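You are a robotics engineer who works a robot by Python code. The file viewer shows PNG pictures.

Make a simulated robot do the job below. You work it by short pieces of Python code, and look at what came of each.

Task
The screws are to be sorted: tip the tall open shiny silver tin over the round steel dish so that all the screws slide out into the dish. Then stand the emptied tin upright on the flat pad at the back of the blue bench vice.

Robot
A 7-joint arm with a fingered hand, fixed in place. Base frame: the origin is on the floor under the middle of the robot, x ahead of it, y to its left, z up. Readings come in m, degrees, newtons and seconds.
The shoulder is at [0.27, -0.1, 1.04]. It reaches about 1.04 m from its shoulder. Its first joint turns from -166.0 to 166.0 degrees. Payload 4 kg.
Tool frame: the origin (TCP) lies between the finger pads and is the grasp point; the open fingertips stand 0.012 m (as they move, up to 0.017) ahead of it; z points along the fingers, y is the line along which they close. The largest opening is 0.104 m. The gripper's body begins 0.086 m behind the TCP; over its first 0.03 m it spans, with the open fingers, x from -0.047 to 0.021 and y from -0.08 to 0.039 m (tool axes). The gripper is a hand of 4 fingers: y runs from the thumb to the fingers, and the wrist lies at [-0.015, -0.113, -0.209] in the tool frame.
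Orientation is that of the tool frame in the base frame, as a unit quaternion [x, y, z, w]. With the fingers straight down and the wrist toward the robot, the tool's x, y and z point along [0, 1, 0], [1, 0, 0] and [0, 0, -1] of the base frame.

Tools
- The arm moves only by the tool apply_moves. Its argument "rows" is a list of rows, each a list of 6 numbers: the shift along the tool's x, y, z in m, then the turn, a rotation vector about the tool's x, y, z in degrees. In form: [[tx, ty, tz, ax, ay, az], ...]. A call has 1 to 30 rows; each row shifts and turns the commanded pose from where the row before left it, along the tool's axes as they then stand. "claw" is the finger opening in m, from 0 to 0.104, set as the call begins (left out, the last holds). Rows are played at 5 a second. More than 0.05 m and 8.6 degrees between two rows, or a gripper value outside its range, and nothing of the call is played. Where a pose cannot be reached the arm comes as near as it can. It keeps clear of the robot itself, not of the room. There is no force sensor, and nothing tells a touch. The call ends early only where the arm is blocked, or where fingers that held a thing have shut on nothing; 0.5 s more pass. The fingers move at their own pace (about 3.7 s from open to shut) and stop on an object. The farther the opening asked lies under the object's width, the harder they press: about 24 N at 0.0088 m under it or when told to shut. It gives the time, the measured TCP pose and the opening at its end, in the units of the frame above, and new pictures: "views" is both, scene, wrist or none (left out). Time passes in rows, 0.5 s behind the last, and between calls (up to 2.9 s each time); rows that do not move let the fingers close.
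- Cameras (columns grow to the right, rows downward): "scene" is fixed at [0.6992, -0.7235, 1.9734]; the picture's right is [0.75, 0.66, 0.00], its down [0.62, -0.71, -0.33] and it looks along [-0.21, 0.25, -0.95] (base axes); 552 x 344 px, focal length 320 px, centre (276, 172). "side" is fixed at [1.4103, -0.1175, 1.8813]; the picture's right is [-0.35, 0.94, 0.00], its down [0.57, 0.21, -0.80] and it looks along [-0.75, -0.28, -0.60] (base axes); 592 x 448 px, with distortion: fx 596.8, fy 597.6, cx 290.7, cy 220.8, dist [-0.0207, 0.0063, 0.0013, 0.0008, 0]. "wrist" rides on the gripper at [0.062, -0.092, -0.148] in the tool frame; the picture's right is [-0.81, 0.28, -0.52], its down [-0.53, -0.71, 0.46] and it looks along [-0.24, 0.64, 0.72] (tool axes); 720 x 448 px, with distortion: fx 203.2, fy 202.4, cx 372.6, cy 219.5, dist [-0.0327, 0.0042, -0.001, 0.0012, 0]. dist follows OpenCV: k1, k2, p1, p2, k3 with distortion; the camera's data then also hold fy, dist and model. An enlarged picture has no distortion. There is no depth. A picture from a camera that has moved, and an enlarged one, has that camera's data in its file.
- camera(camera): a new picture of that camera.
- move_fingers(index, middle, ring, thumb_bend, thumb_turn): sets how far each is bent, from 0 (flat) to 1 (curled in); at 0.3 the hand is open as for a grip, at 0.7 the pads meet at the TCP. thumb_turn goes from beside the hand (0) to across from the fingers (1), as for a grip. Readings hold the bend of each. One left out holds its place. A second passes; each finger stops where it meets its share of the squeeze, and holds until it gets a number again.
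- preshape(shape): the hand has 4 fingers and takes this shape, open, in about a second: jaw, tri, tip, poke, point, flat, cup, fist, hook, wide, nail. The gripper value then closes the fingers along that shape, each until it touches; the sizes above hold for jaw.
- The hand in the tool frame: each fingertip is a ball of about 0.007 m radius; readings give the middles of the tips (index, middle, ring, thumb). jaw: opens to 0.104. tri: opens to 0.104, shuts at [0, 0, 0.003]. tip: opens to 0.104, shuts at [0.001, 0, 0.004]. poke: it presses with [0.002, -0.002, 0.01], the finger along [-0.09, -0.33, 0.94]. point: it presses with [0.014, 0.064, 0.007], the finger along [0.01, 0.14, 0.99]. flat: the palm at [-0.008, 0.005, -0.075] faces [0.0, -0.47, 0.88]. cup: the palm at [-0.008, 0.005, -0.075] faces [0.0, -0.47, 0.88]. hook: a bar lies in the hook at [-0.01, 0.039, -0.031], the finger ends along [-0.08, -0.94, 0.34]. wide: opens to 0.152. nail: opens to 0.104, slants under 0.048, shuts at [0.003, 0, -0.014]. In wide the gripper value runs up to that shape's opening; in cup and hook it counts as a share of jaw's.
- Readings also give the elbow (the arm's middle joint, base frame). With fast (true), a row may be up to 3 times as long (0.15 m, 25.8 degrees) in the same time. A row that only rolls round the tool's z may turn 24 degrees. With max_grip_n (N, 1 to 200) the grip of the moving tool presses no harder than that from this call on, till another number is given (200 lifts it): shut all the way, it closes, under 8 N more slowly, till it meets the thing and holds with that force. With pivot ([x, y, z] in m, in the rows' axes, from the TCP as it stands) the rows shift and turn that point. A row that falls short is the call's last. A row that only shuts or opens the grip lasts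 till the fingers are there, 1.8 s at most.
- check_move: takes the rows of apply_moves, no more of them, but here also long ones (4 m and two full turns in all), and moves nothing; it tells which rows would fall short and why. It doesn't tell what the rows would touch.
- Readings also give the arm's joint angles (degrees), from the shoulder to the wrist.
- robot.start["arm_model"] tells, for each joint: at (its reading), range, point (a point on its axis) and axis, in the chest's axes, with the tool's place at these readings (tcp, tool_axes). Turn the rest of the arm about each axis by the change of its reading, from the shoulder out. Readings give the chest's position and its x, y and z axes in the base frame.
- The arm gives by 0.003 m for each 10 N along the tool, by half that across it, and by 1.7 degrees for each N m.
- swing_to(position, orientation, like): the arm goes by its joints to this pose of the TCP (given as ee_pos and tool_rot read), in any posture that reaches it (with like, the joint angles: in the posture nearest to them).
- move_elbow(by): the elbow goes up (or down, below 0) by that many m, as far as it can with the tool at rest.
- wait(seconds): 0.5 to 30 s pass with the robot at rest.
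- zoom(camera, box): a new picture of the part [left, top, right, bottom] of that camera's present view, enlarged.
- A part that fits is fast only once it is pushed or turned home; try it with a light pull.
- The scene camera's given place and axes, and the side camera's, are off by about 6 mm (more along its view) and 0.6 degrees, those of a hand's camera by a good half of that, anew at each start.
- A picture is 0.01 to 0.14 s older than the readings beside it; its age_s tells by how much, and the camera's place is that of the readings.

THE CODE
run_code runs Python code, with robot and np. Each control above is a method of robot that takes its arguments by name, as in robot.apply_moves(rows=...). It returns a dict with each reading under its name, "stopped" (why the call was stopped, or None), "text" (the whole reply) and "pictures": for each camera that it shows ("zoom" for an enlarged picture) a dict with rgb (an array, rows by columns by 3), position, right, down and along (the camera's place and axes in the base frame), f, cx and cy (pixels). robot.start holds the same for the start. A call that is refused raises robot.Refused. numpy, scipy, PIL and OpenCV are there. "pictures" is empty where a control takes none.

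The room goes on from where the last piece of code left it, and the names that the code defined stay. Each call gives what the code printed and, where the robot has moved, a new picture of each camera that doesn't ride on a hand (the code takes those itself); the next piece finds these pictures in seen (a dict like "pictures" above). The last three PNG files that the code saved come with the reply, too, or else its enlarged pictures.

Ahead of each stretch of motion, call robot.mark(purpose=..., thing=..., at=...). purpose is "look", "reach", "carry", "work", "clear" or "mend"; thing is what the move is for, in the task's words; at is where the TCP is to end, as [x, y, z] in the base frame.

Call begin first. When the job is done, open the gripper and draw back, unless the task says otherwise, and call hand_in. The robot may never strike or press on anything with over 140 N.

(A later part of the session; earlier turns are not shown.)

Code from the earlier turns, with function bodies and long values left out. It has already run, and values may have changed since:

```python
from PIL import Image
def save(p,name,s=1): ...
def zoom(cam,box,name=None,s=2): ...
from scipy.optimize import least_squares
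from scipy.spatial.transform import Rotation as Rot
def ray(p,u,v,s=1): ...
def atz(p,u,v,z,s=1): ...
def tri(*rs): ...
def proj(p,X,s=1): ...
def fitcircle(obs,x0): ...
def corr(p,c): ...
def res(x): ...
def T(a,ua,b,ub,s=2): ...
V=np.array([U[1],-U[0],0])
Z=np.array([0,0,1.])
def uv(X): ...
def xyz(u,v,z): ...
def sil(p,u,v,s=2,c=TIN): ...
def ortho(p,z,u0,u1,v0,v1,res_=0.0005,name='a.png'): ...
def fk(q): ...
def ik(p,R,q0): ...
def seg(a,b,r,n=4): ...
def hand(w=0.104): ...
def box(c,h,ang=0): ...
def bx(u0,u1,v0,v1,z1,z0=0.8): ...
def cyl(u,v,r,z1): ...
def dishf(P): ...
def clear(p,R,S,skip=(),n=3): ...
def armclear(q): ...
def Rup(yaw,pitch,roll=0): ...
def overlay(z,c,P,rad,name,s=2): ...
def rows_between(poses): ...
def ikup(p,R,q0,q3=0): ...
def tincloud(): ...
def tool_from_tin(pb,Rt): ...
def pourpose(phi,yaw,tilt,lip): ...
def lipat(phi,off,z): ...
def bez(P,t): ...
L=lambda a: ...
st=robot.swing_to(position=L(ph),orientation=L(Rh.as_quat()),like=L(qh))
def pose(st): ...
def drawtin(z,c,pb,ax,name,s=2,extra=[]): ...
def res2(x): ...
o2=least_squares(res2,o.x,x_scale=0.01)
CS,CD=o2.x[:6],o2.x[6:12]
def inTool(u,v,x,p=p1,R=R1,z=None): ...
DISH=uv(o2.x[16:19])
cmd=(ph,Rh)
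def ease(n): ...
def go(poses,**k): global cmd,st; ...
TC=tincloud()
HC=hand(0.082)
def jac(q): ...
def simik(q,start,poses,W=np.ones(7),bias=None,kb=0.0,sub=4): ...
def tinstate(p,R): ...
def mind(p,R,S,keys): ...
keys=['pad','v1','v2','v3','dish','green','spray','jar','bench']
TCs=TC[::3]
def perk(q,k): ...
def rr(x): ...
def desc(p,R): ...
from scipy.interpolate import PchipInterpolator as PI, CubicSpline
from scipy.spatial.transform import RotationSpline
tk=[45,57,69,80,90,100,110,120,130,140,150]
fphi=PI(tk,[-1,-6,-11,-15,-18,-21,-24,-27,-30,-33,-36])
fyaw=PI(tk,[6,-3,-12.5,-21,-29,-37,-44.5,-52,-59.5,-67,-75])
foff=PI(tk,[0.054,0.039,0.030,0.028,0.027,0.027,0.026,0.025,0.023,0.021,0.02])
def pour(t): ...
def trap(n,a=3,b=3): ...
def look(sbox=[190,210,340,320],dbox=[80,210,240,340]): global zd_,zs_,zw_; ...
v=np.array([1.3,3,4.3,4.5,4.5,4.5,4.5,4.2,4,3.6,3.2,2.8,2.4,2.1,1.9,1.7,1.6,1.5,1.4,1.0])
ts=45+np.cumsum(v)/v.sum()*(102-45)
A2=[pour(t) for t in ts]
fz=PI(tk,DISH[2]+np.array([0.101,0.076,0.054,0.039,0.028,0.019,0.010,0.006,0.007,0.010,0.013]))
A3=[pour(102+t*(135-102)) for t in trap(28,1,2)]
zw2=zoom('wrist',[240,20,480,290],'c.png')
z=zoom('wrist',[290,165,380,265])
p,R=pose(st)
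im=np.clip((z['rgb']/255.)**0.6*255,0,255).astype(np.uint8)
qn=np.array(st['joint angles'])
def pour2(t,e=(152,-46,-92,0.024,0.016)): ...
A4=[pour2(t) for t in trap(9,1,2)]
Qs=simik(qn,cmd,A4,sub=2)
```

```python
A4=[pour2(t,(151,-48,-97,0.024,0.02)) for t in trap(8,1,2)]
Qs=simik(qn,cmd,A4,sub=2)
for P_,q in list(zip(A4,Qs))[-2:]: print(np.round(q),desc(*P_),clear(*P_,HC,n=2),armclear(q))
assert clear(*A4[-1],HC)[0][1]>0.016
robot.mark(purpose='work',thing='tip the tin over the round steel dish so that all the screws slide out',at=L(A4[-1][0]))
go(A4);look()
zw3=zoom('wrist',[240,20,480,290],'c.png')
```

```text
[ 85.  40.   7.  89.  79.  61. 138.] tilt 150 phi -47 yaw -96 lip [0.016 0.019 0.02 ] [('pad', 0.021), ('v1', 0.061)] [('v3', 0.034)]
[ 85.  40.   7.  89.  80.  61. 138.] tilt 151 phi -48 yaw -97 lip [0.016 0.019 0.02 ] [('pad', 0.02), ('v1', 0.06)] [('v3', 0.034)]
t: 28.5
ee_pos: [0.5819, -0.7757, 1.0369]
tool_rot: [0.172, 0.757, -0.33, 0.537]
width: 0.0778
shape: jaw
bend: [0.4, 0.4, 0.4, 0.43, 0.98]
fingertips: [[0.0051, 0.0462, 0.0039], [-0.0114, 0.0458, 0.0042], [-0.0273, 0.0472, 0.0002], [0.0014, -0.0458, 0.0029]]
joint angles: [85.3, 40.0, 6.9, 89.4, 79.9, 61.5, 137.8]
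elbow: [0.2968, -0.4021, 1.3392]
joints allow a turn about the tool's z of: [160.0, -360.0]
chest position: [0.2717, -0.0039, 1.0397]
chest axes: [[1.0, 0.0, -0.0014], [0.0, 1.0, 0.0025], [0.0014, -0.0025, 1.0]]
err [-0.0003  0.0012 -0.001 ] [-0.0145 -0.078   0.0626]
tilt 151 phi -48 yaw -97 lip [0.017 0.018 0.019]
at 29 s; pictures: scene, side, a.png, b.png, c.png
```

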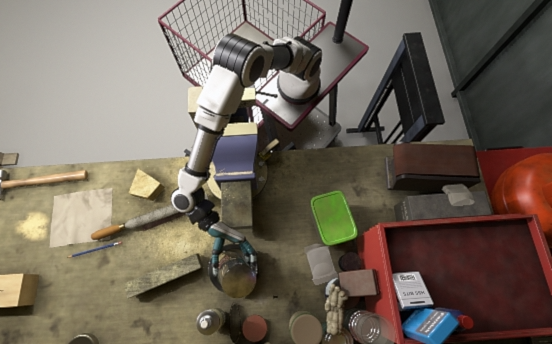

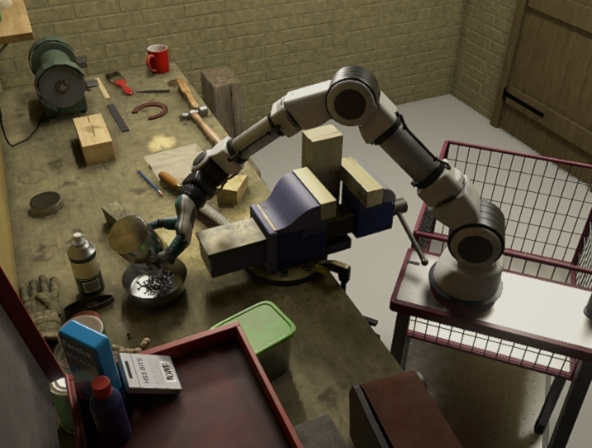

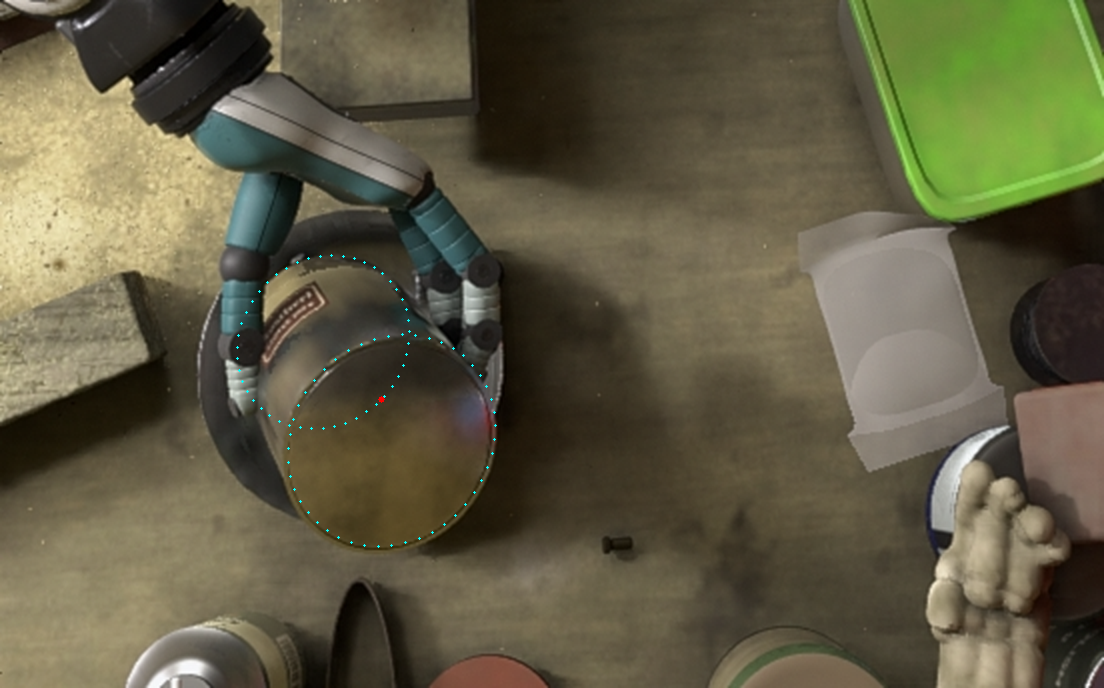

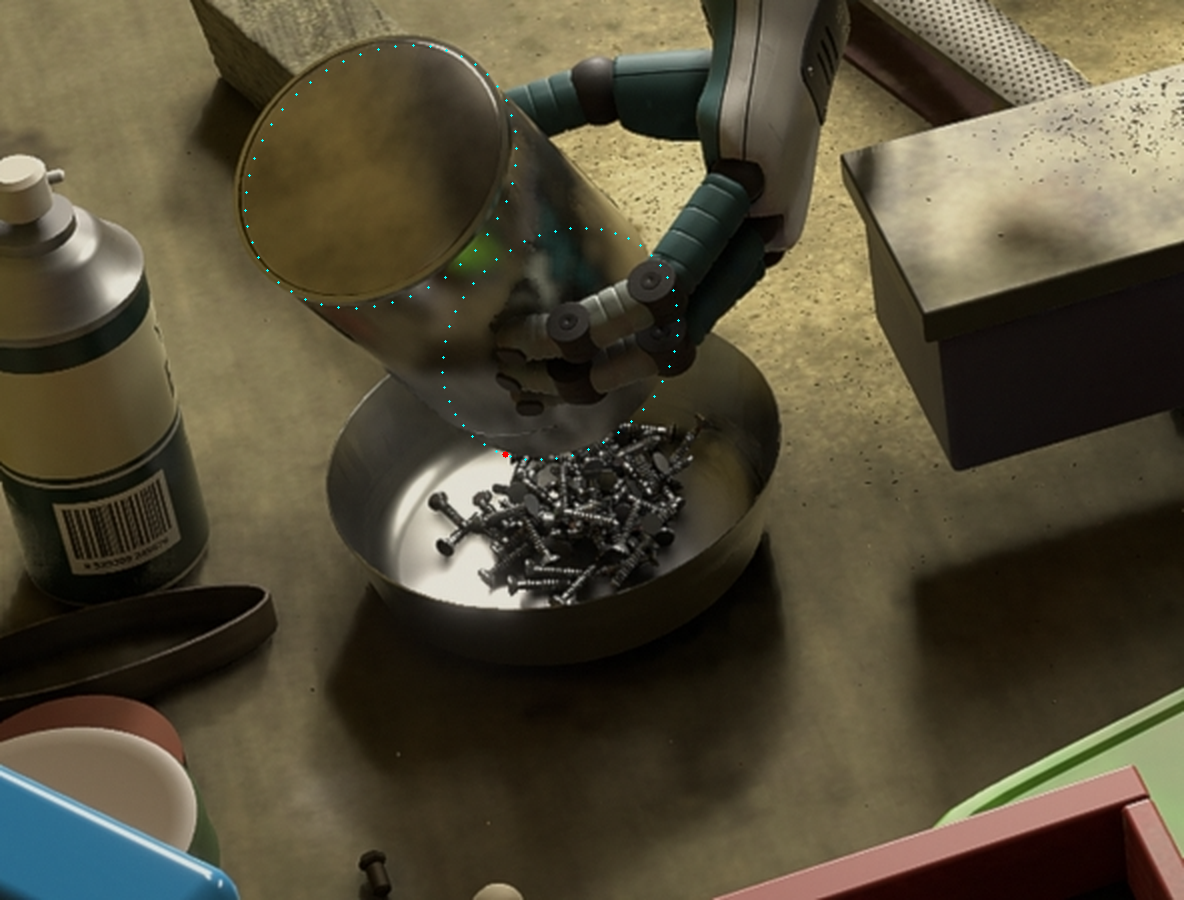

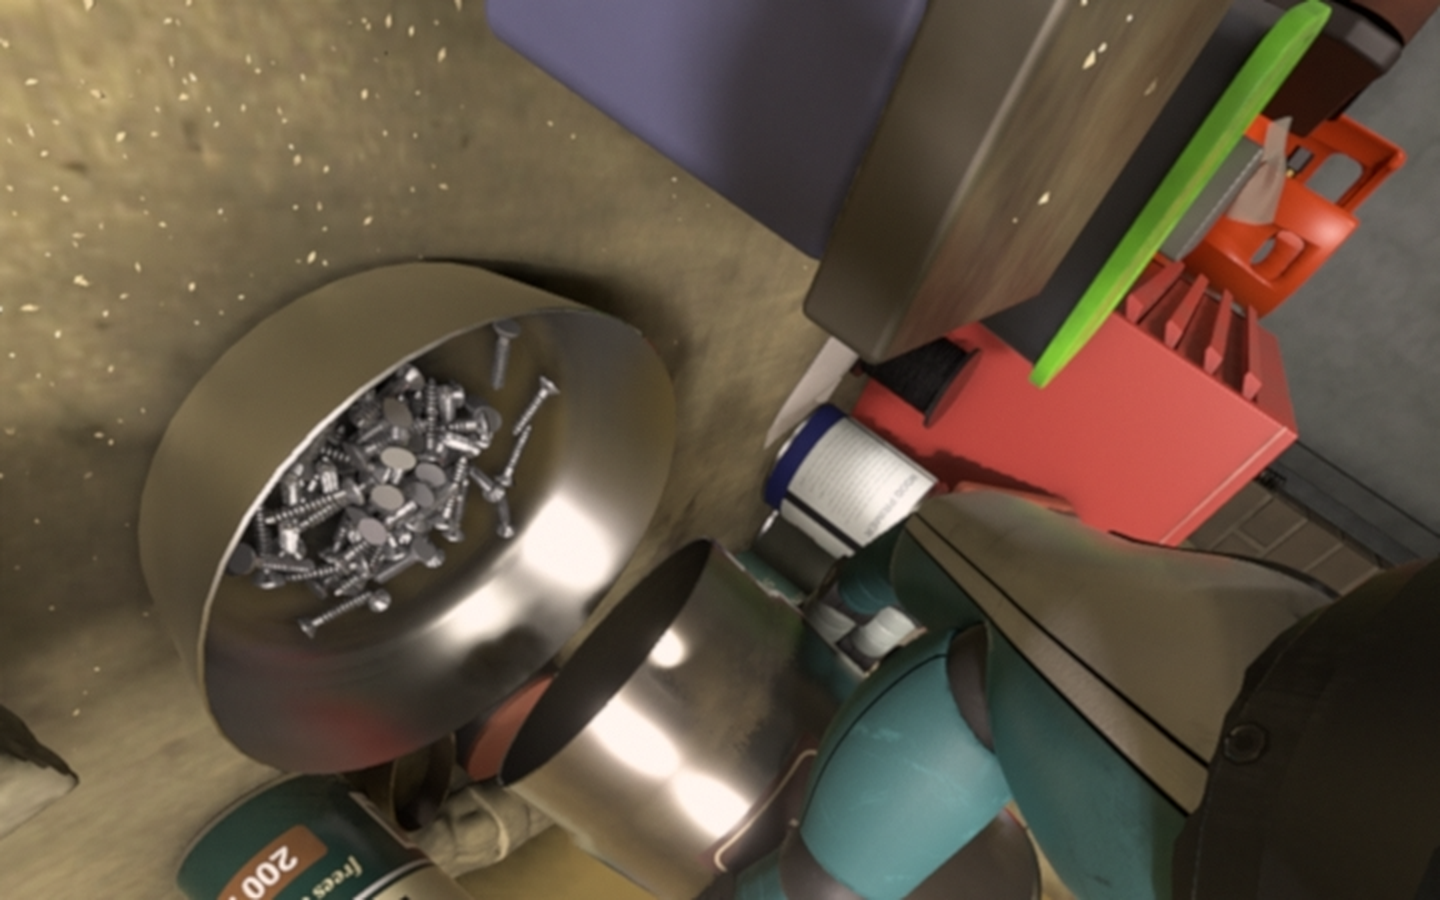

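```python
zb=zoom('side',[120,265,190,312],'b.png')
z=zoom('wrist',[240,115,340,225],'c.png')
Image.fromarray(zw2['rgb'][150:310,130:350]).resize((1320,960),Image.LANCZOS).save('a.png')
```

```text
at 29 s; pictures: b.png, c.png, a.png
```

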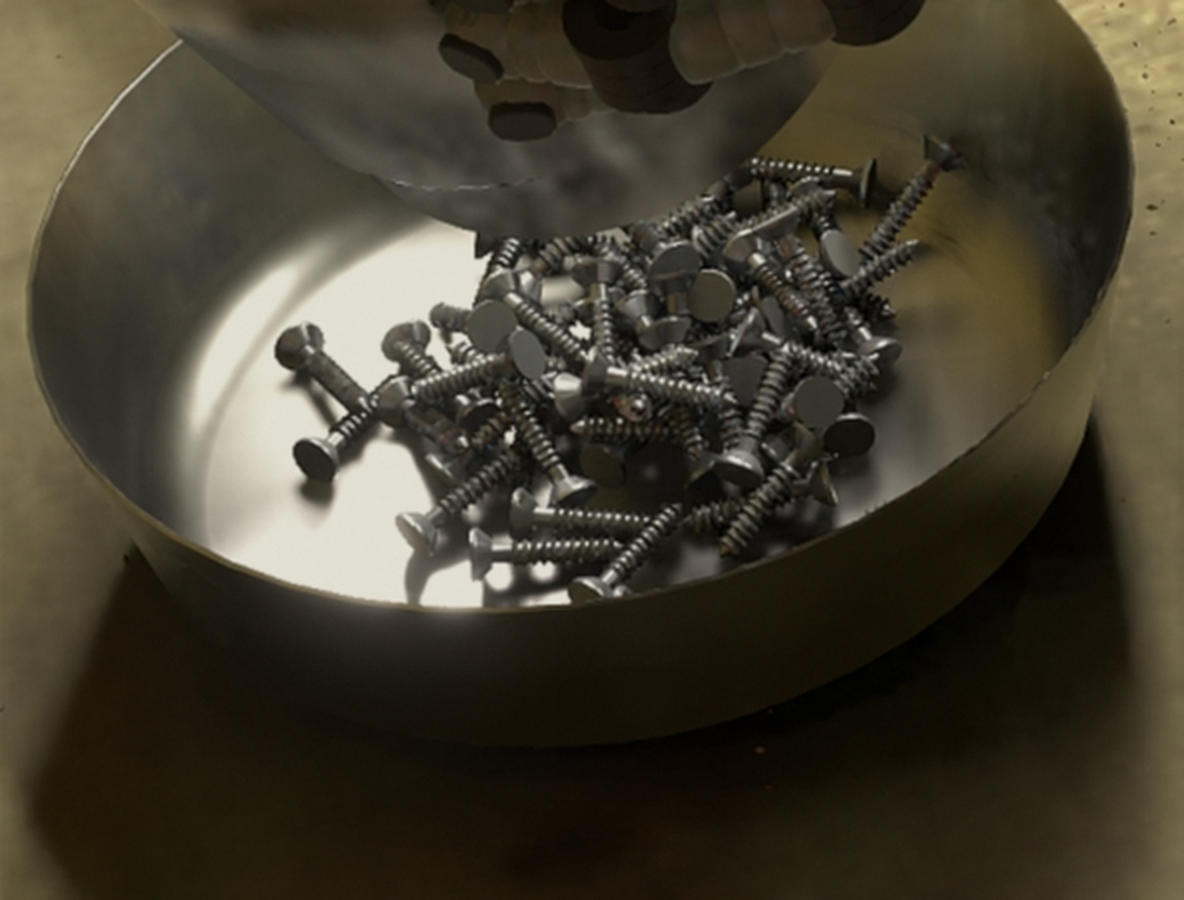

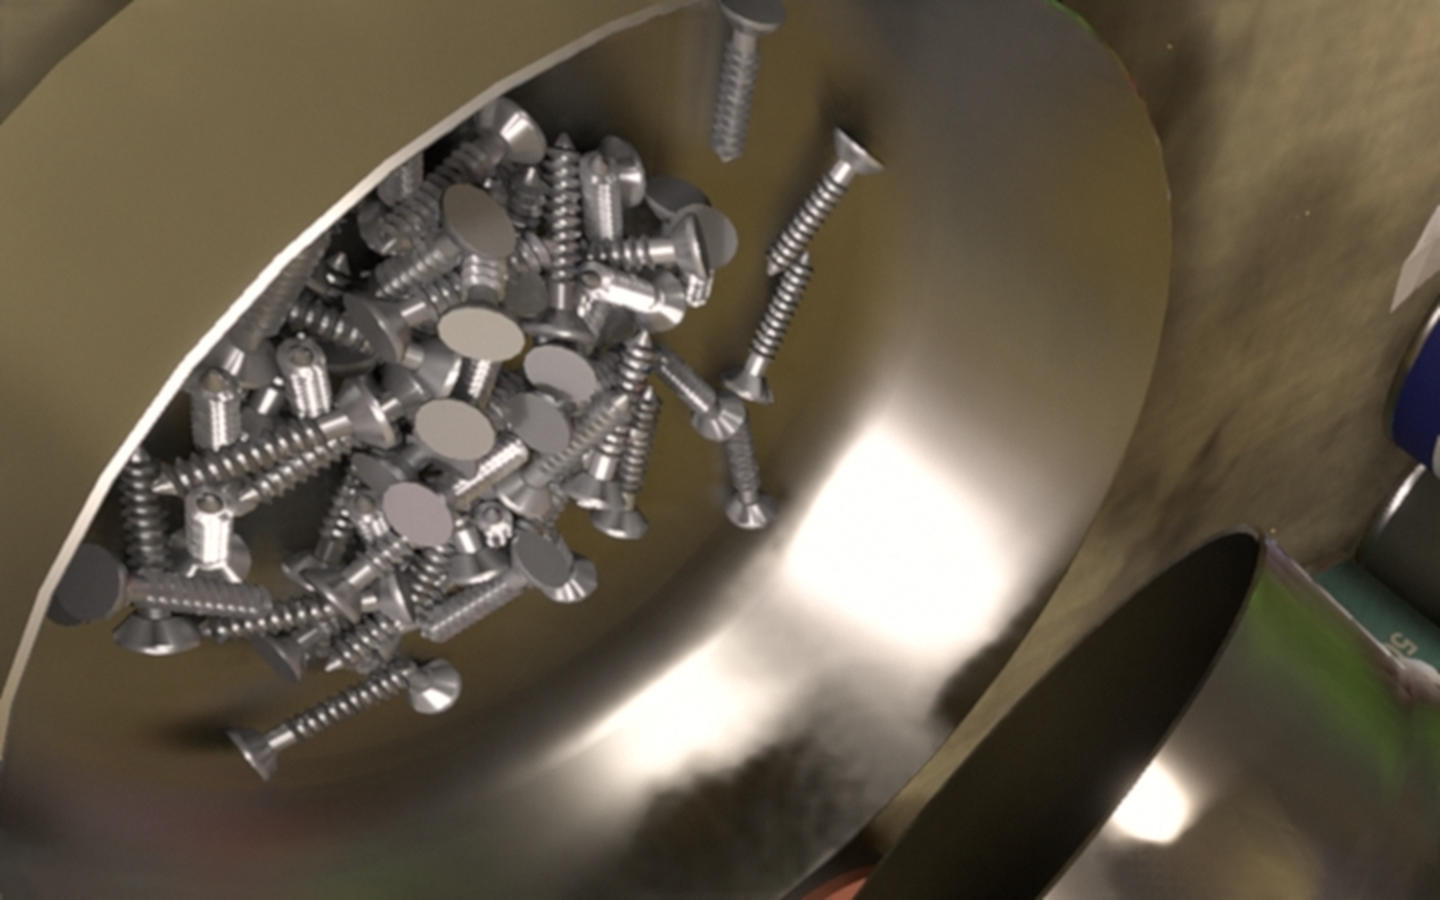

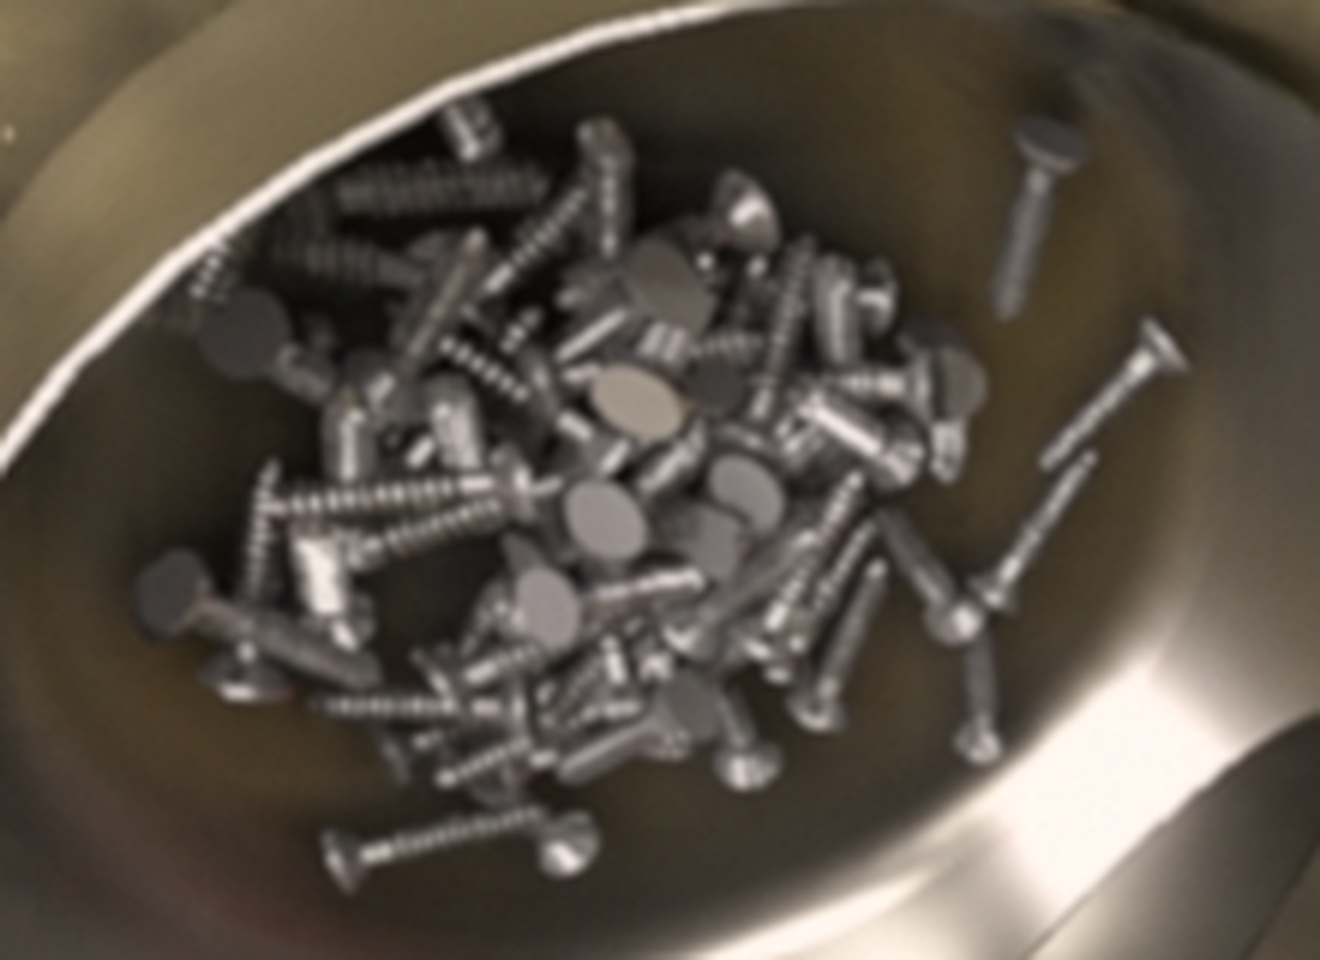

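```python
res2(o2.x);PADC=res.Xs[:4].mean(0);PADZ=res.Xs[:6,2].mean();print(uv(PADC),PADZ,[uv(x) for x in res.Xs[:4]])
PLACE=PADC+V*0.005;PLACE[2]=PADZ
YP=-42
pp,Rp=tool_from_tin(PLACE,Rup(YP,0));qn=np.array(st['joint angles'])
qe,_=ikup(pp+Z*0.02,Rp,np.array([48,22,0,126,81,-75,52.]));qe2,_=ikup(pp+Z*0.012,Rp,qe)
print(qe,clear(pp,Rp,hand()),armclear(qe))
N2=14
def perk2(q):
    p,R,pts=fk(q);pb,ax,tilt,d,lip=tinstate(p,R)
    w=np.clip((tilt-90)/15,0,1)
    r=[w*max(0,np.linalg.norm((uv(lip)-DISH)[:2])-0.035)*2000]
    r+=list(np.maximum(0,np.array([.03,.03,.035,.04,.03,.035,.035,.03,.03])-mind(p,R,HC,keys))*2500)
    r+=list(np.maximum(0,np.array([.028,.03,.03,.03,.03])-mind(p,R,TCs,['pad','dish','jar','spray','v1']))*2500)
    r+=[(q[2])*0.2,max(0,abs(q[4])-50)*np.exp(-(q[5]/20)**2)*1.0]
    return r
def rr2(x):
    Q=x.reshape(N2,7);A=np.vstack([qn,Q,qe])
    return np.r_[np.concatenate([perk2(q) for q in Q]),(np.diff(A,2,axis=0)*2).ravel(),(np.diff(A,axis=0)*0.5).ravel()]
X0=np.array([qn+(qe-qn)*t for t in np.linspace(0,1,N2+2)[1:-1]])
m=len(perk2(X0[0]));Sp=np.vstack([np.kron(np.eye(N2),np.ones((m,7))),np.kron(np.eye(N2)+np.eye(N2,k=-1)+np.eye(N2,k=1),np.eye(7)),np.kron(np.eye(N2+1,N2)+np.eye(N2+1,N2,k=-1),np.eye(7))])
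oo=least_squares(rr2,X0.ravel(),jac_sparsity=Sp,max_nfev=100);print(oo.cost)
QB=np.vstack([qn,oo.x.reshape(N2,7),qe])
K=[cmd]+[fk(q)[:2] for q in QB[1:-1]]+[(pp+Z*0.02,Rp)]
def spline(K):
    sk=np.r_[0,np.cumsum([np.hypot(np.linalg.norm(b[0]-a[0]),(a[1].inv()*b[1]).magnitude()*0.15) for a,b in zip(K[:-1],K[1:])])];sk/=sk[-1]
    ps=CubicSpline(sk,[k[0] for k in K],bc_type='natural');rs=RotationSpline(sk,Rot.concatenate([k[1] for k in K]))
    return lambda t:(ps(t),rs(t))
f=spline(K);B1=[f(t) for t in trap(28,3,4)]
Qs=simik(qn,cmd,B1,sub=2)
for P_,q in zip(B1,Qs): print(np.round(q),np.round(uv(P_[0]),3),desc(*P_),clear(*P_,HC,n=1),clear(*P_,TC,n=1),armclear(q))
rw=np.array(rows_between([cmd]+B1));print(np.linalg.norm(rw[:,:3],axis=1).max(),np.linalg.norm(rw[:,3:],axis=1).max())
print(robot.check_move(rows=rw.tolist())['text'])
```

```text
[-0.1799 -0.2668  1.0192] 1.0193279391409291 [array([-0.2257, -0.3369,  1.0186]), array([-0.1346, -0.3361,  1.0199]), array([-0.1344, -0.1974,  1.0193]), array([-0.2248, -0.1969,  1.019 ])]
[ 47.2974  20.0053   0.     125.3929  84.4453 -76.3411  49.1239] [('v1', 0.01), ('v2', 0.02), ('pad', 0.037)] [('green', 0.081)]
334.38178463771504
[ 85.  40.   7.  89.  79.  61. 137.] [-0.191 -0.072  1.039] tilt 150 phi -46 yaw -92 lip [0.017 0.019 0.021] [('pad', 0.022)] [('dish', 0.048)] [('v3', 0.035)]
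[ 84.  39.   6.  89.  78.  59. 136.] [-0.188 -0.07   1.042] tilt 147 phi -40 yaw -81 lip [0.017 0.018 0.024] [('pad', 0.025)] [('dish', 0.049)] [('v3', 0.039)]
[ 82.  38.   5.  90.  76.  56. 133.] [-0.183 -0.067  1.046] tilt 143 phi -34 yaw -68 lip [0.017 0.018 0.028] [('pad', 0.028)] [('dish', 0.05)] [('v3', 0.045)]
[ 79.  36.   4.  90.  73.  51. 130.] [-0.179 -0.063  1.05 ] tilt 135 phi -27 yaw -53 lip [0.012 0.018 0.033] [('pad', 0.032)] [('dish', 0.053)] [('v3', 0.052)]
[ 77.  34.   3.  91.  70.  46. 126.] [-0.178 -0.06   1.054] tilt 127 phi -22 yaw -42 lip [0.004 0.018 0.039] [('pad', 0.034)] [('dish', 0.057)] [('v3', 0.059)]
[ 75.  33.   1.  92.  67.  41. 122.] [-0.177 -0.058  1.058] tilt 119 phi -18 yaw -34 lip [-0.005  0.019  0.048] [('pad', 0.037)] [('spray', 0.056)] [('v3', 0.064)]
[ 73.  31.   0.  93.  64.  36. 118.] [-0.178 -0.056  1.063] tilt 111 phi -15 yaw -28 lip [-0.015  0.02   0.059] [('pad', 0.04)] [('spray', 0.053)] [('v3', 0.068)]
[ 71.  30.  -0.  94.  62.  30. 114.] [-0.179 -0.055  1.07 ] tilt 102 phi -13 yaw -22 lip [-0.024  0.021  0.072] [('pad', 0.043)] [('spray', 0.049)] [('v3', 0.072)]
[ 69.  29.  -1.  95.  60.  24. 110.] [-0.18  -0.054  1.077] tilt 94 phi -11 yaw -18 lip [-0.033  0.022  0.087] [('pad', 0.048)] [('spray', 0.046)] [('v3', 0.075)]
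[ 67.  28.  -1.  97.  58.  18. 106.] [-0.181 -0.053  1.086] tilt 86 phi -10 yaw -15 lip [-0.04   0.023  0.105] [('pad', 0.053)] [('spray', 0.047)] [('v3', 0.078)]
[ 66.  26.  -1.  98.  56.  12. 101.] [-0.182 -0.053  1.097] tilt 78 phi -10 yaw -12 lip [-0.045  0.023  0.125] [('pad', 0.057)] [('spray', 0.052)] [('v3', 0.08)]
[ 66.  25.   0. 100.  55.   5.  97.] [-0.182 -0.053  1.109] tilt 70 phi -10 yaw -10 lip [-0.048  0.022  0.146] [('pad', 0.062)] [('spray', 0.061)] [('v3', 0.082)]
[ 65.  24.   2. 101.  53.  -3.  94.] [-0.181 -0.055  1.121] tilt 63 phi -11 yaw -8 lip [-0.049  0.018  0.168] [('pad', 0.068)] [('spray', 0.072)] [('v3', 0.084)]
[ 63.  23.   0. 103.  51. -10.  92.] [-0.181 -0.059  1.134] tilt 55 phi -14 yaw -8 lip [-0.048  0.01   0.19 ] [('pad', 0.073)] [('spray', 0.083)] [('v3', 0.088)]
[ 59.  22.  -3. 105.  52. -17.  89.] [-0.18  -0.067  1.145] tilt 49 phi -18 yaw -8 lip [-0.046 -0.003  0.21 ] [('pad', 0.078)] [('spray', 0.092)] [('v3', 0.092)]
[ 55.  22.  -6. 108.  54. -24.  84.] [-0.181 -0.079  1.153] tilt 42 phi -24 yaw -10 lip [-0.043 -0.021  0.227] [('pad', 0.08)] [('spray', 0.098)] [('v3', 0.096)]
[ 51.  21.  -8. 110.  58. -31.  79.] [-0.181 -0.095  1.158] tilt 37 phi -30 yaw -13 lip [-0.039 -0.042  0.238] [('pad', 0.08)] [('spray', 0.103)] [('v3', 0.099)]
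[ 48.  20.  -9. 112.  62. -38.  75.] [-0.182 -0.113  1.159] tilt 32 phi -35 yaw -17 lip [-0.034 -0.065  0.245] [('pad', 0.077)] [('pad', 0.09)] [('v3', 0.101)]
[ 46.  20. -10. 114.  66. -44.  70.] [-0.183 -0.132  1.157] tilt 27 phi -41 yaw -20 lip [-0.029 -0.087  0.248] [('pad', 0.073)] [('pad', 0.073)] [('v3', 0.103)]
[ 44.  20. -11. 116.  69. -49.  67.] [-0.184 -0.151  1.153] tilt 23 phi -45 yaw -24 lip [-0.025 -0.108  0.248] [('pad', 0.071)] [('pad', 0.056)] [('v3', 0.105)]
[ 43.  20. -11. 118.  72. -54.  63.] [-0.184 -0.17   1.147] tilt 19 phi -50 yaw -27 lip [-0.02  -0.128  0.247] [('pad', 0.069)] [('pad', 0.042)] [('v3', 0.106)]
[ 41.  20. -11. 119.  75. -58.  60.] [-0.184 -0.189  1.141] tilt 16 phi -53 yaw -30 lip [-0.015 -0.148  0.244] [('pad', 0.067)] [('pad', 0.035)] [('green', 0.102)]
[ 40.  20. -11. 121.  78. -62.  57.] [-0.183 -0.209  1.135] tilt 12 phi -57 yaw -34 lip [-0.01  -0.166  0.241] [('v1', 0.055)] [('pad', 0.03)] [('green', 0.095)]
[ 39.  20. -12. 123.  81. -66.  54.] [-0.181 -0.228  1.128] tilt 8 phi -59 yaw -37 lip [-0.004 -0.184  0.238] [('v1', 0.043)] [('pad', 0.025)] [('green', 0.09)]
[ 38.  20. -12. 124.  83. -69.  52.] [-0.18  -0.243  1.122] tilt 4 phi -61 yaw -39 lip [-0.001 -0.197  0.235] [('v1', 0.037)] [('pad', 0.022)] [('green', 0.087)]
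[ 38.  20. -12. 125.  85. -71.  51.] [-0.179 -0.254  1.118] tilt 2 phi -61 yaw -41 lip [ 0.002 -0.206  0.233] [('v1', 0.033)] [('pad', 0.019)] [('green', 0.084)]
[ 37.  20. -12. 125.  86. -72.  50.] [-0.178 -0.261  1.116] tilt 1 phi -62 yaw -42 lip [ 0.004 -0.212  0.232] [('v1', 0.03)] [('pad', 0.018)] [('green', 0.082)]
[ 37.  20. -12. 125.  86. -72.  49.] [-0.178 -0.264  1.115] tilt 0 phi 147 yaw -42 lip [ 0.024 -0.178  0.231] [('v1', 0.03)] [('pad', 0.017)] [('green', 0.081)]
0.020519710914306682 9.135736257892457
every row is in reach
fingertips at the last pose, as now bent (base frame): [[0.412, -0.637, 1.12], [0.412, -0.634, 1.103], [0.411, -0.627, 1.087], [0.504, -0.632, 1.115]]
at 29 s; pictures: scene, side
```

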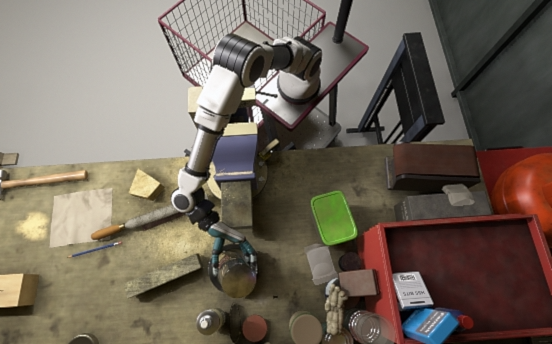

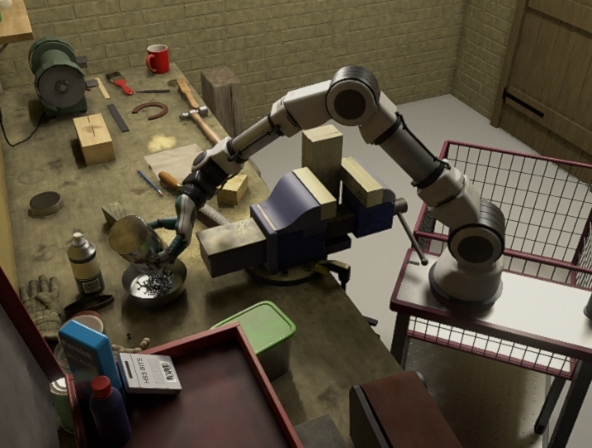

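```python
PLACE=PADC+V*0.010;PLACE[2]=PADZ;YP=-46
pp,Rp=tool_from_tin(PLACE,Rup(YP,0));qe,_=ikup(pp+Z*0.018,Rp,qe)
print(clear(pp,Rp,hand()),armclear(qe))
oo=least_squares(rr2,oo.x,jac_sparsity=Sp,max_nfev=60)
QB=oo.x.reshape(N2,7)
K=[cmd]+[fk(q)[:2] for q in QB]+[(pp+Z*0.018,Rp)]
def spline(K,w=0.25):
    sk=np.r_[0,np.cumsum([np.hypot(np.linalg.norm(b[0]-a[0]),(a[1].inv()*b[1]).magnitude()*w) for a,b in zip(K[:-1],K[1:])])];sk/=sk[-1]
    ps=CubicSpline(sk,[k[0] for k in K],bc_type='natural');rs=RotationSpline(sk,Rot.concatenate([k[1] for k in K]))
    return lambda t:(ps(t),rs(t))
f=spline(K);B1=[f(t) for t in trap(30,3,6)]
rw=np.array(rows_between([cmd]+B1));print(np.linalg.norm(rw[:,:3],axis=1).max(),np.linalg.norm(rw[:,3:],axis=1).max())
c1=min(clear(*P_,HC)[0][1] for P_ in B1);c2=min(clear(*P_,TC)[0][1] for P_ in B1);print(c1,c2)
Qs=simik(qn,cmd,B1,sub=2);print(Qs[-1],min(armclear(q)[0][1] for q in Qs))
r=robot.check_move(rows=rw.tolist());assert 'every row is in reach' in r['text'] and c1>0.018 and c2>0.012 and Qs[-1][5]<0
robot.mark(purpose='carry',thing='emptied tin to the flat pad at the back of the blue bench vice',at=L(pp))
go(B1);look([180,140,310,240],[170,130,330,280])
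```

```text
[('v1', 0.01), ('v2', 0.028), ('pad', 0.037)] [('green', 0.069)]
0.023530100758097982 7.929385887593259
0.022 0.015
[ 36.1922  22.6459 -12.2982 121.9462  90.5569 -74.5866  47.7302] 0.035
t: 34.9
ee_pos: [0.4622, -0.6337, 1.1135]
tool_rot: [-0.533, 0.55, -0.448, -0.461]
width: 0.0778
shape: jaw
bend: [0.4, 0.4, 0.4, 0.43, 0.98]
fingertips: [[0.0051, 0.0462, 0.0039], [-0.0114, 0.0458, 0.0042], [-0.0273, 0.0472, 0.0002], [0.0014, -0.0458, 0.0029]]
joint angles: [33.0, 22.8, -16.1, 121.9, 91.2, -73.3, 47.7]
elbow: [0.4313, -0.2165, 1.4156]
joints allow a turn about the tool's z of: [120.0, -360.0]
chest position: [0.2717, -0.002, 1.0387]
chest axes: [[1.0, 0.0, -0.0016], [0.0, 1.0, 0.0016], [0.0016, -0.0016, 1.0]]
err [0.0005 0.0006 0.0007] [-0.1857  0.2014  0.0659]
tilt 0 phi -127 yaw -46 lip [ 0.05  -0.206  0.23 ]
at 35 s; pictures: scene, side, c.png, a.png, b.png
```

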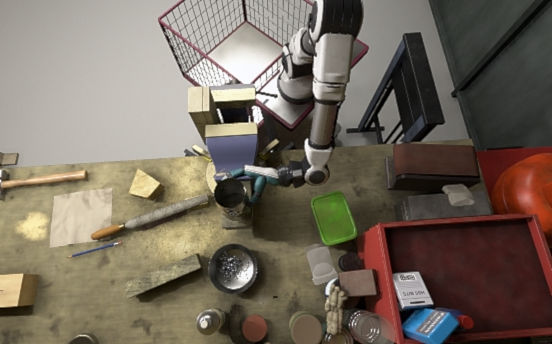

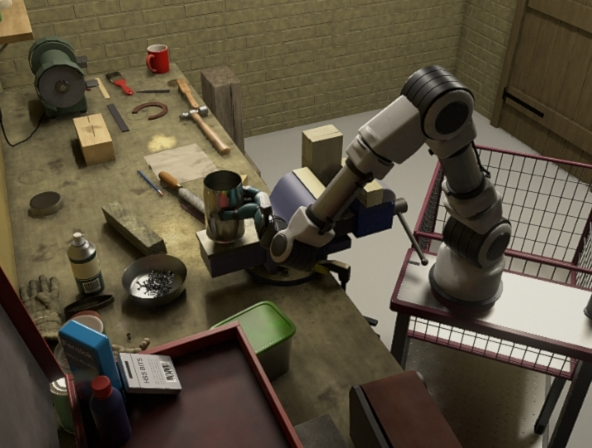

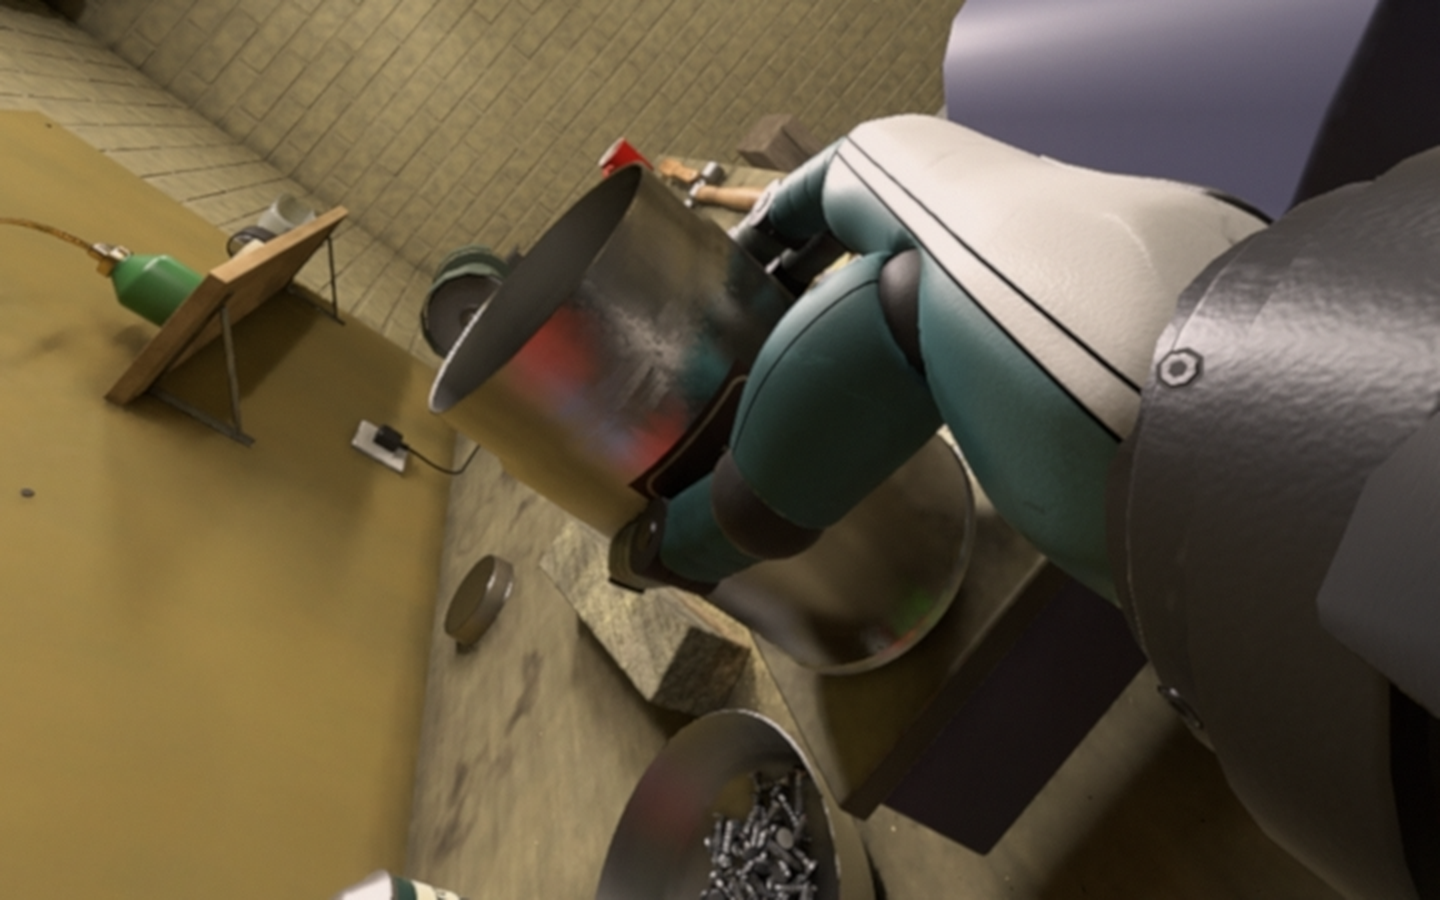

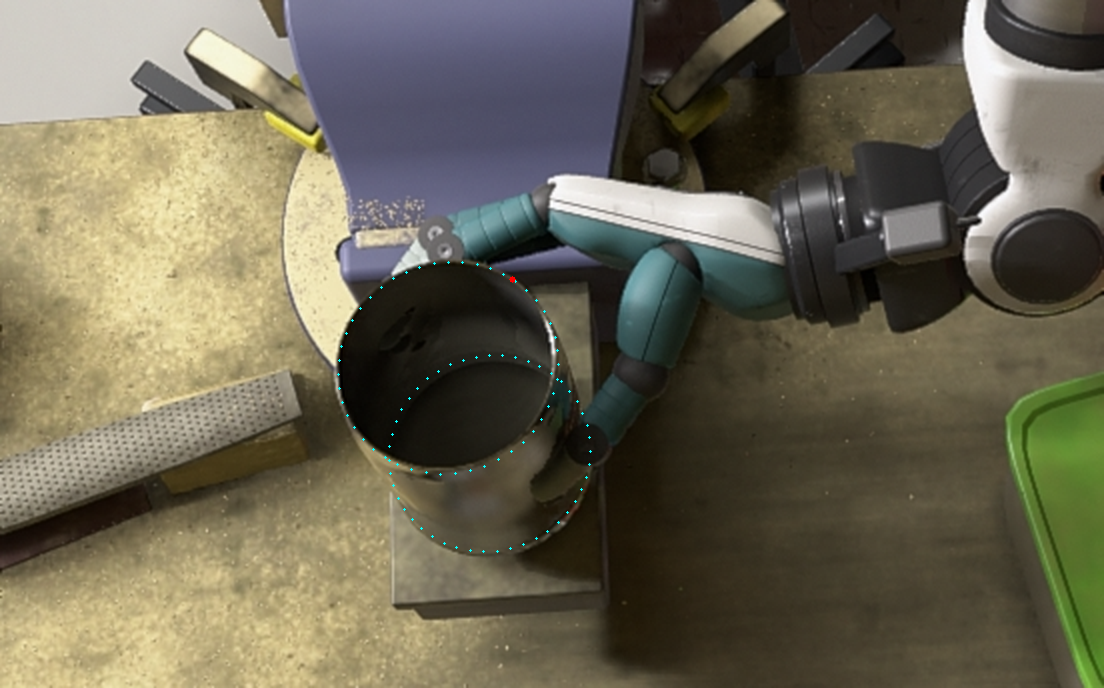

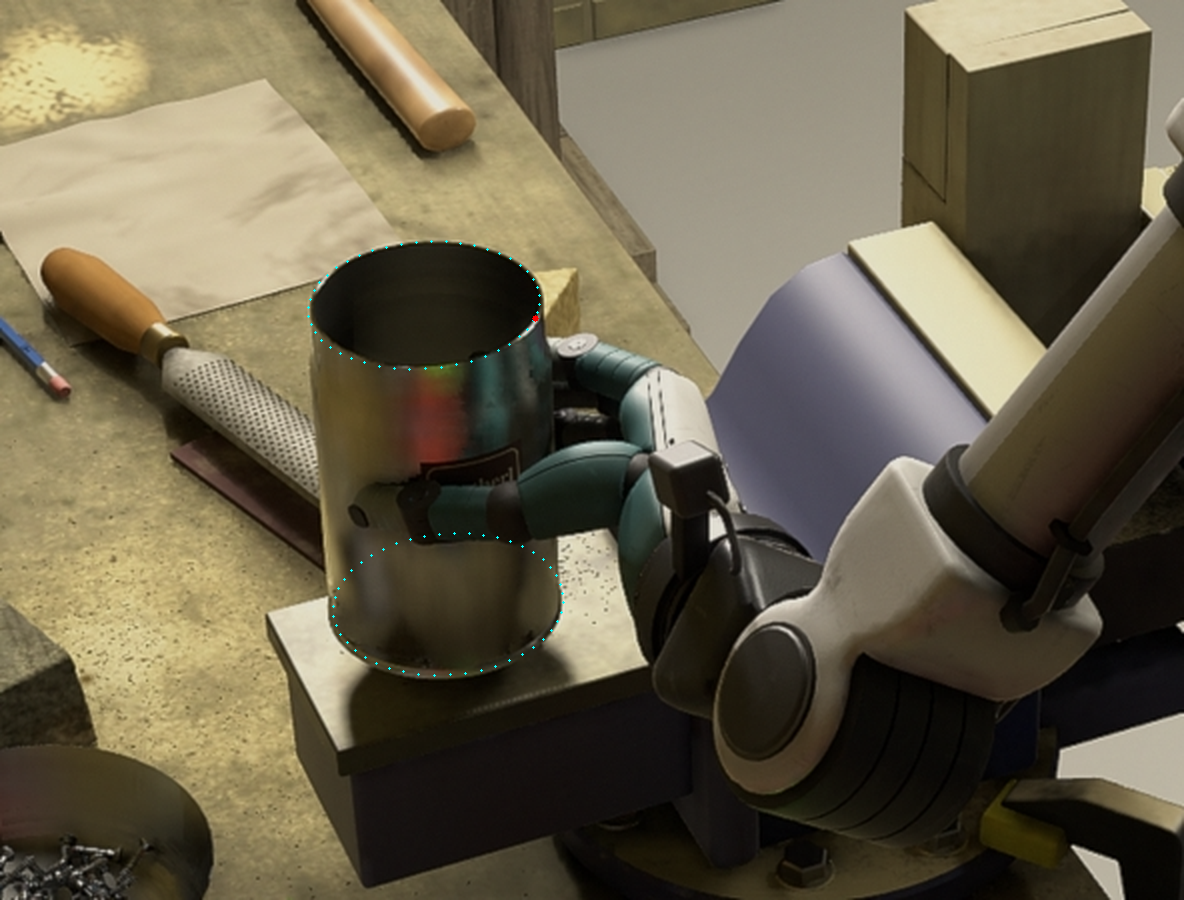

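```python
z=zoom('scene',[205,172,262,215])
im=np.clip((z['rgb']/255.)**0.5*255,0,255).astype(np.uint8);Image.fromarray(im).resize((1104,688),Image.LANCZOS).save('a.png')
p,R=pose(st);pb,ax,tilt,d,lip=tinstate(p,R);print(pb-PLACE,ax)
zd_b=zoom('side',[170,165,280,255]);drawtin(zd_b,CD,pb,ax,'b.png')
zoom('scene',[165,225,325,330],'c.png');
```

```text
[0.0005 0.0003 0.0187] [-0.0005  0.0035  1.    ]
at 35 s; pictures: a.png, b.png, c.png
```

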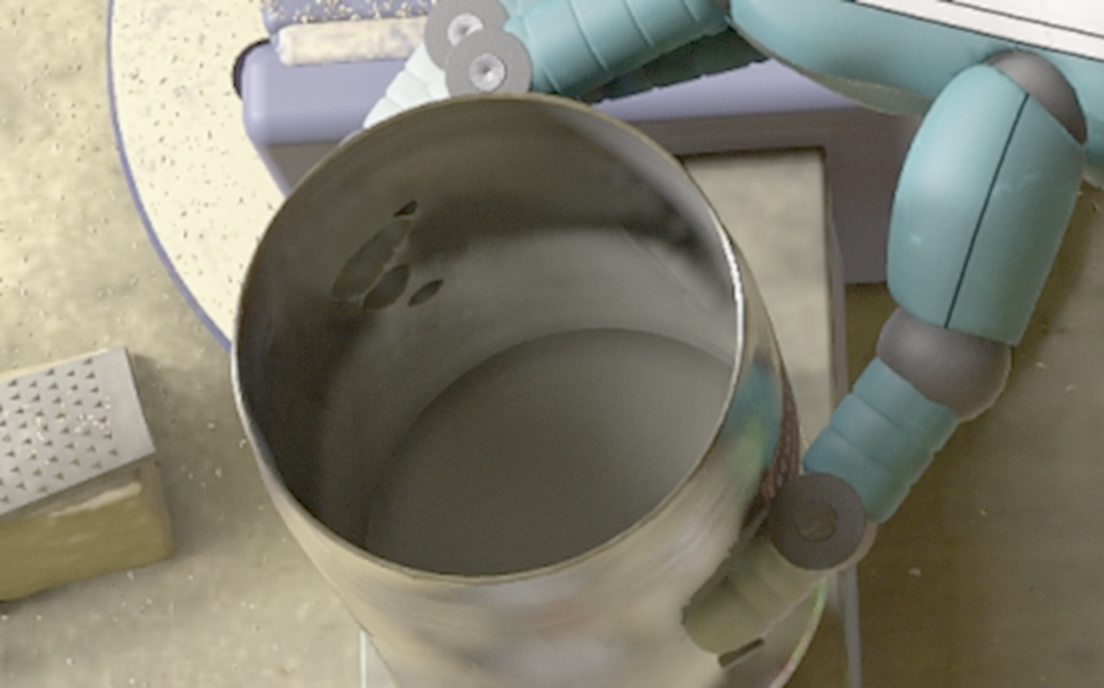

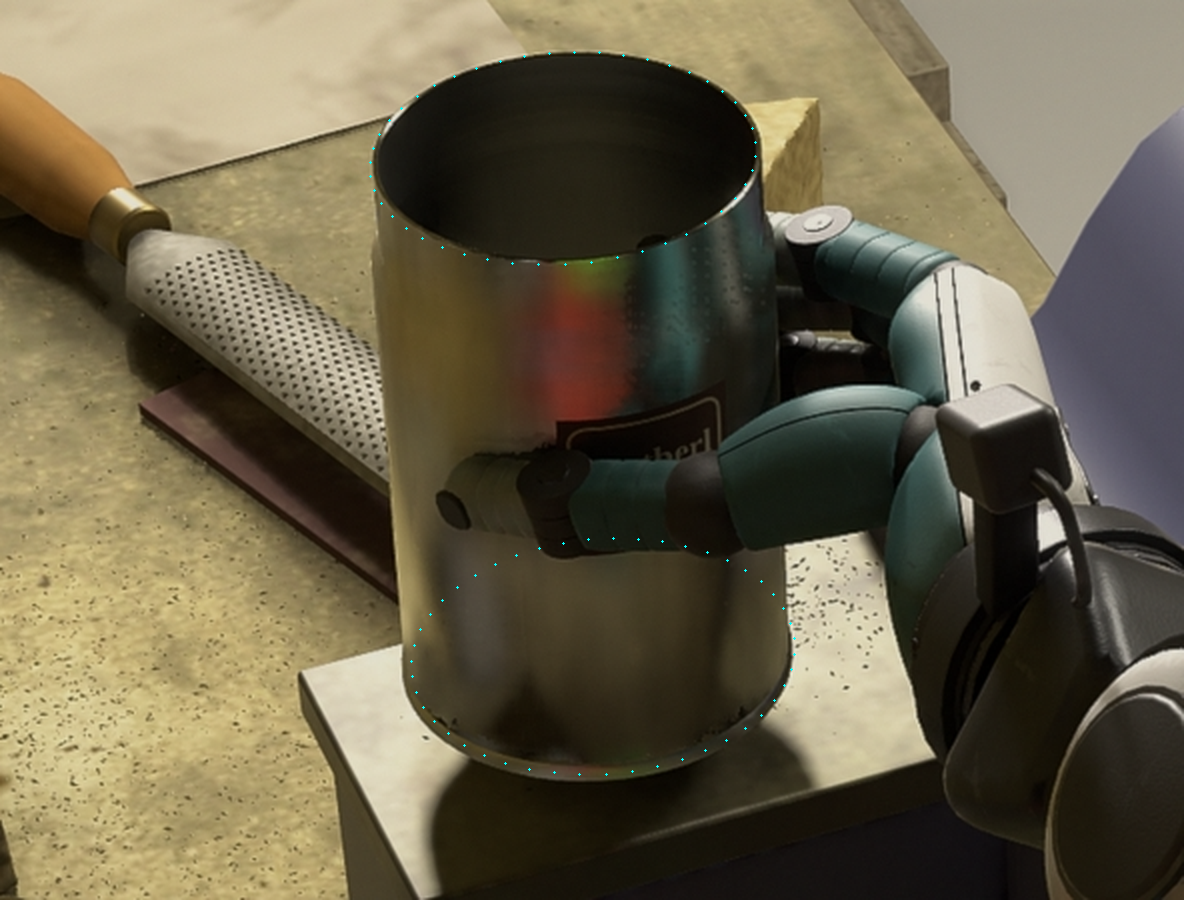

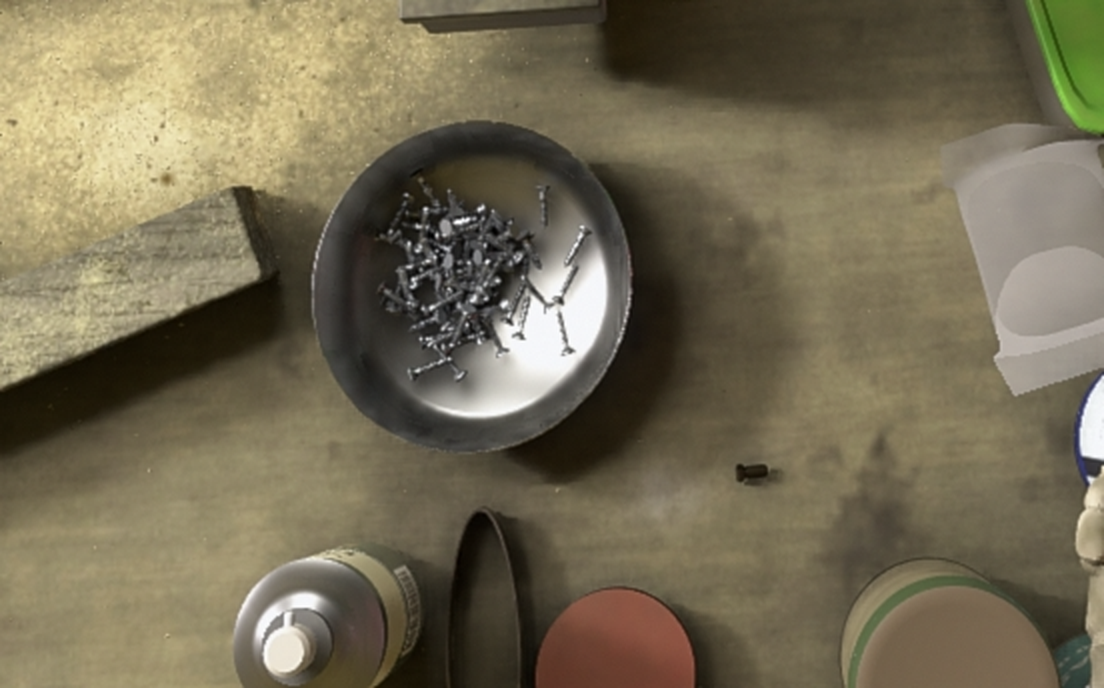

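```python
p0,R0c=cmd;pe=p0-Z*0.0192
robot.mark(purpose='carry',thing='emptied tin to the flat pad at the back of the blue bench vice',at=L(pe))
go([(p0+(pe-p0)*t,R0c) for t in(0.15,0.42,0.66,0.83,0.94,1.0)])
p,R=pose(st);pb,ax,tilt,d,lip=tinstate(p,R);print(pb-PLACE,ax)
zd_b=zoom('side',[170,175,280,265],'b.png')
zoom('wrist',[260,130,500,400],'c.png');zoom('wrist',[370,270,480,380],'a.png');
```

```text
t: 36.6
ee_pos: [0.4619, -0.6345, 1.096]
tool_rot: [-0.533, 0.549, -0.448, -0.462]
width: 0.0777
shape: jaw
bend: [0.4, 0.4, 0.4, 0.43, 0.98]
fingertips: [[0.0051, 0.0462, 0.0039], [-0.0114, 0.0458, 0.0042], [-0.0273, 0.0472, 0.0002], [0.0022, -0.046, 0.0024]]
joint angles: [33.0, 24.8, -16.1, 122.5, 90.8, -73.0, 50.3]
elbow: [0.441, -0.2255, 1.4098]
joints allow a turn about the tool's z of: [110.0, -360.0]
chest position: [0.2716, -0.0018, 1.0387]
chest axes: [[1.0, 0.0, -0.0016], [0.0, 1.0, 0.0014], [0.0016, -0.0014, 1.0]]
err [ 0.0002 -0.0002  0.0024] [-0.1957  0.317  -0.0467]
[ 0.     -0.0006  0.0012] [0.0016 0.0055 1.    ]
at 37 s; pictures: scene, side, b.png, c.png, a.png
```

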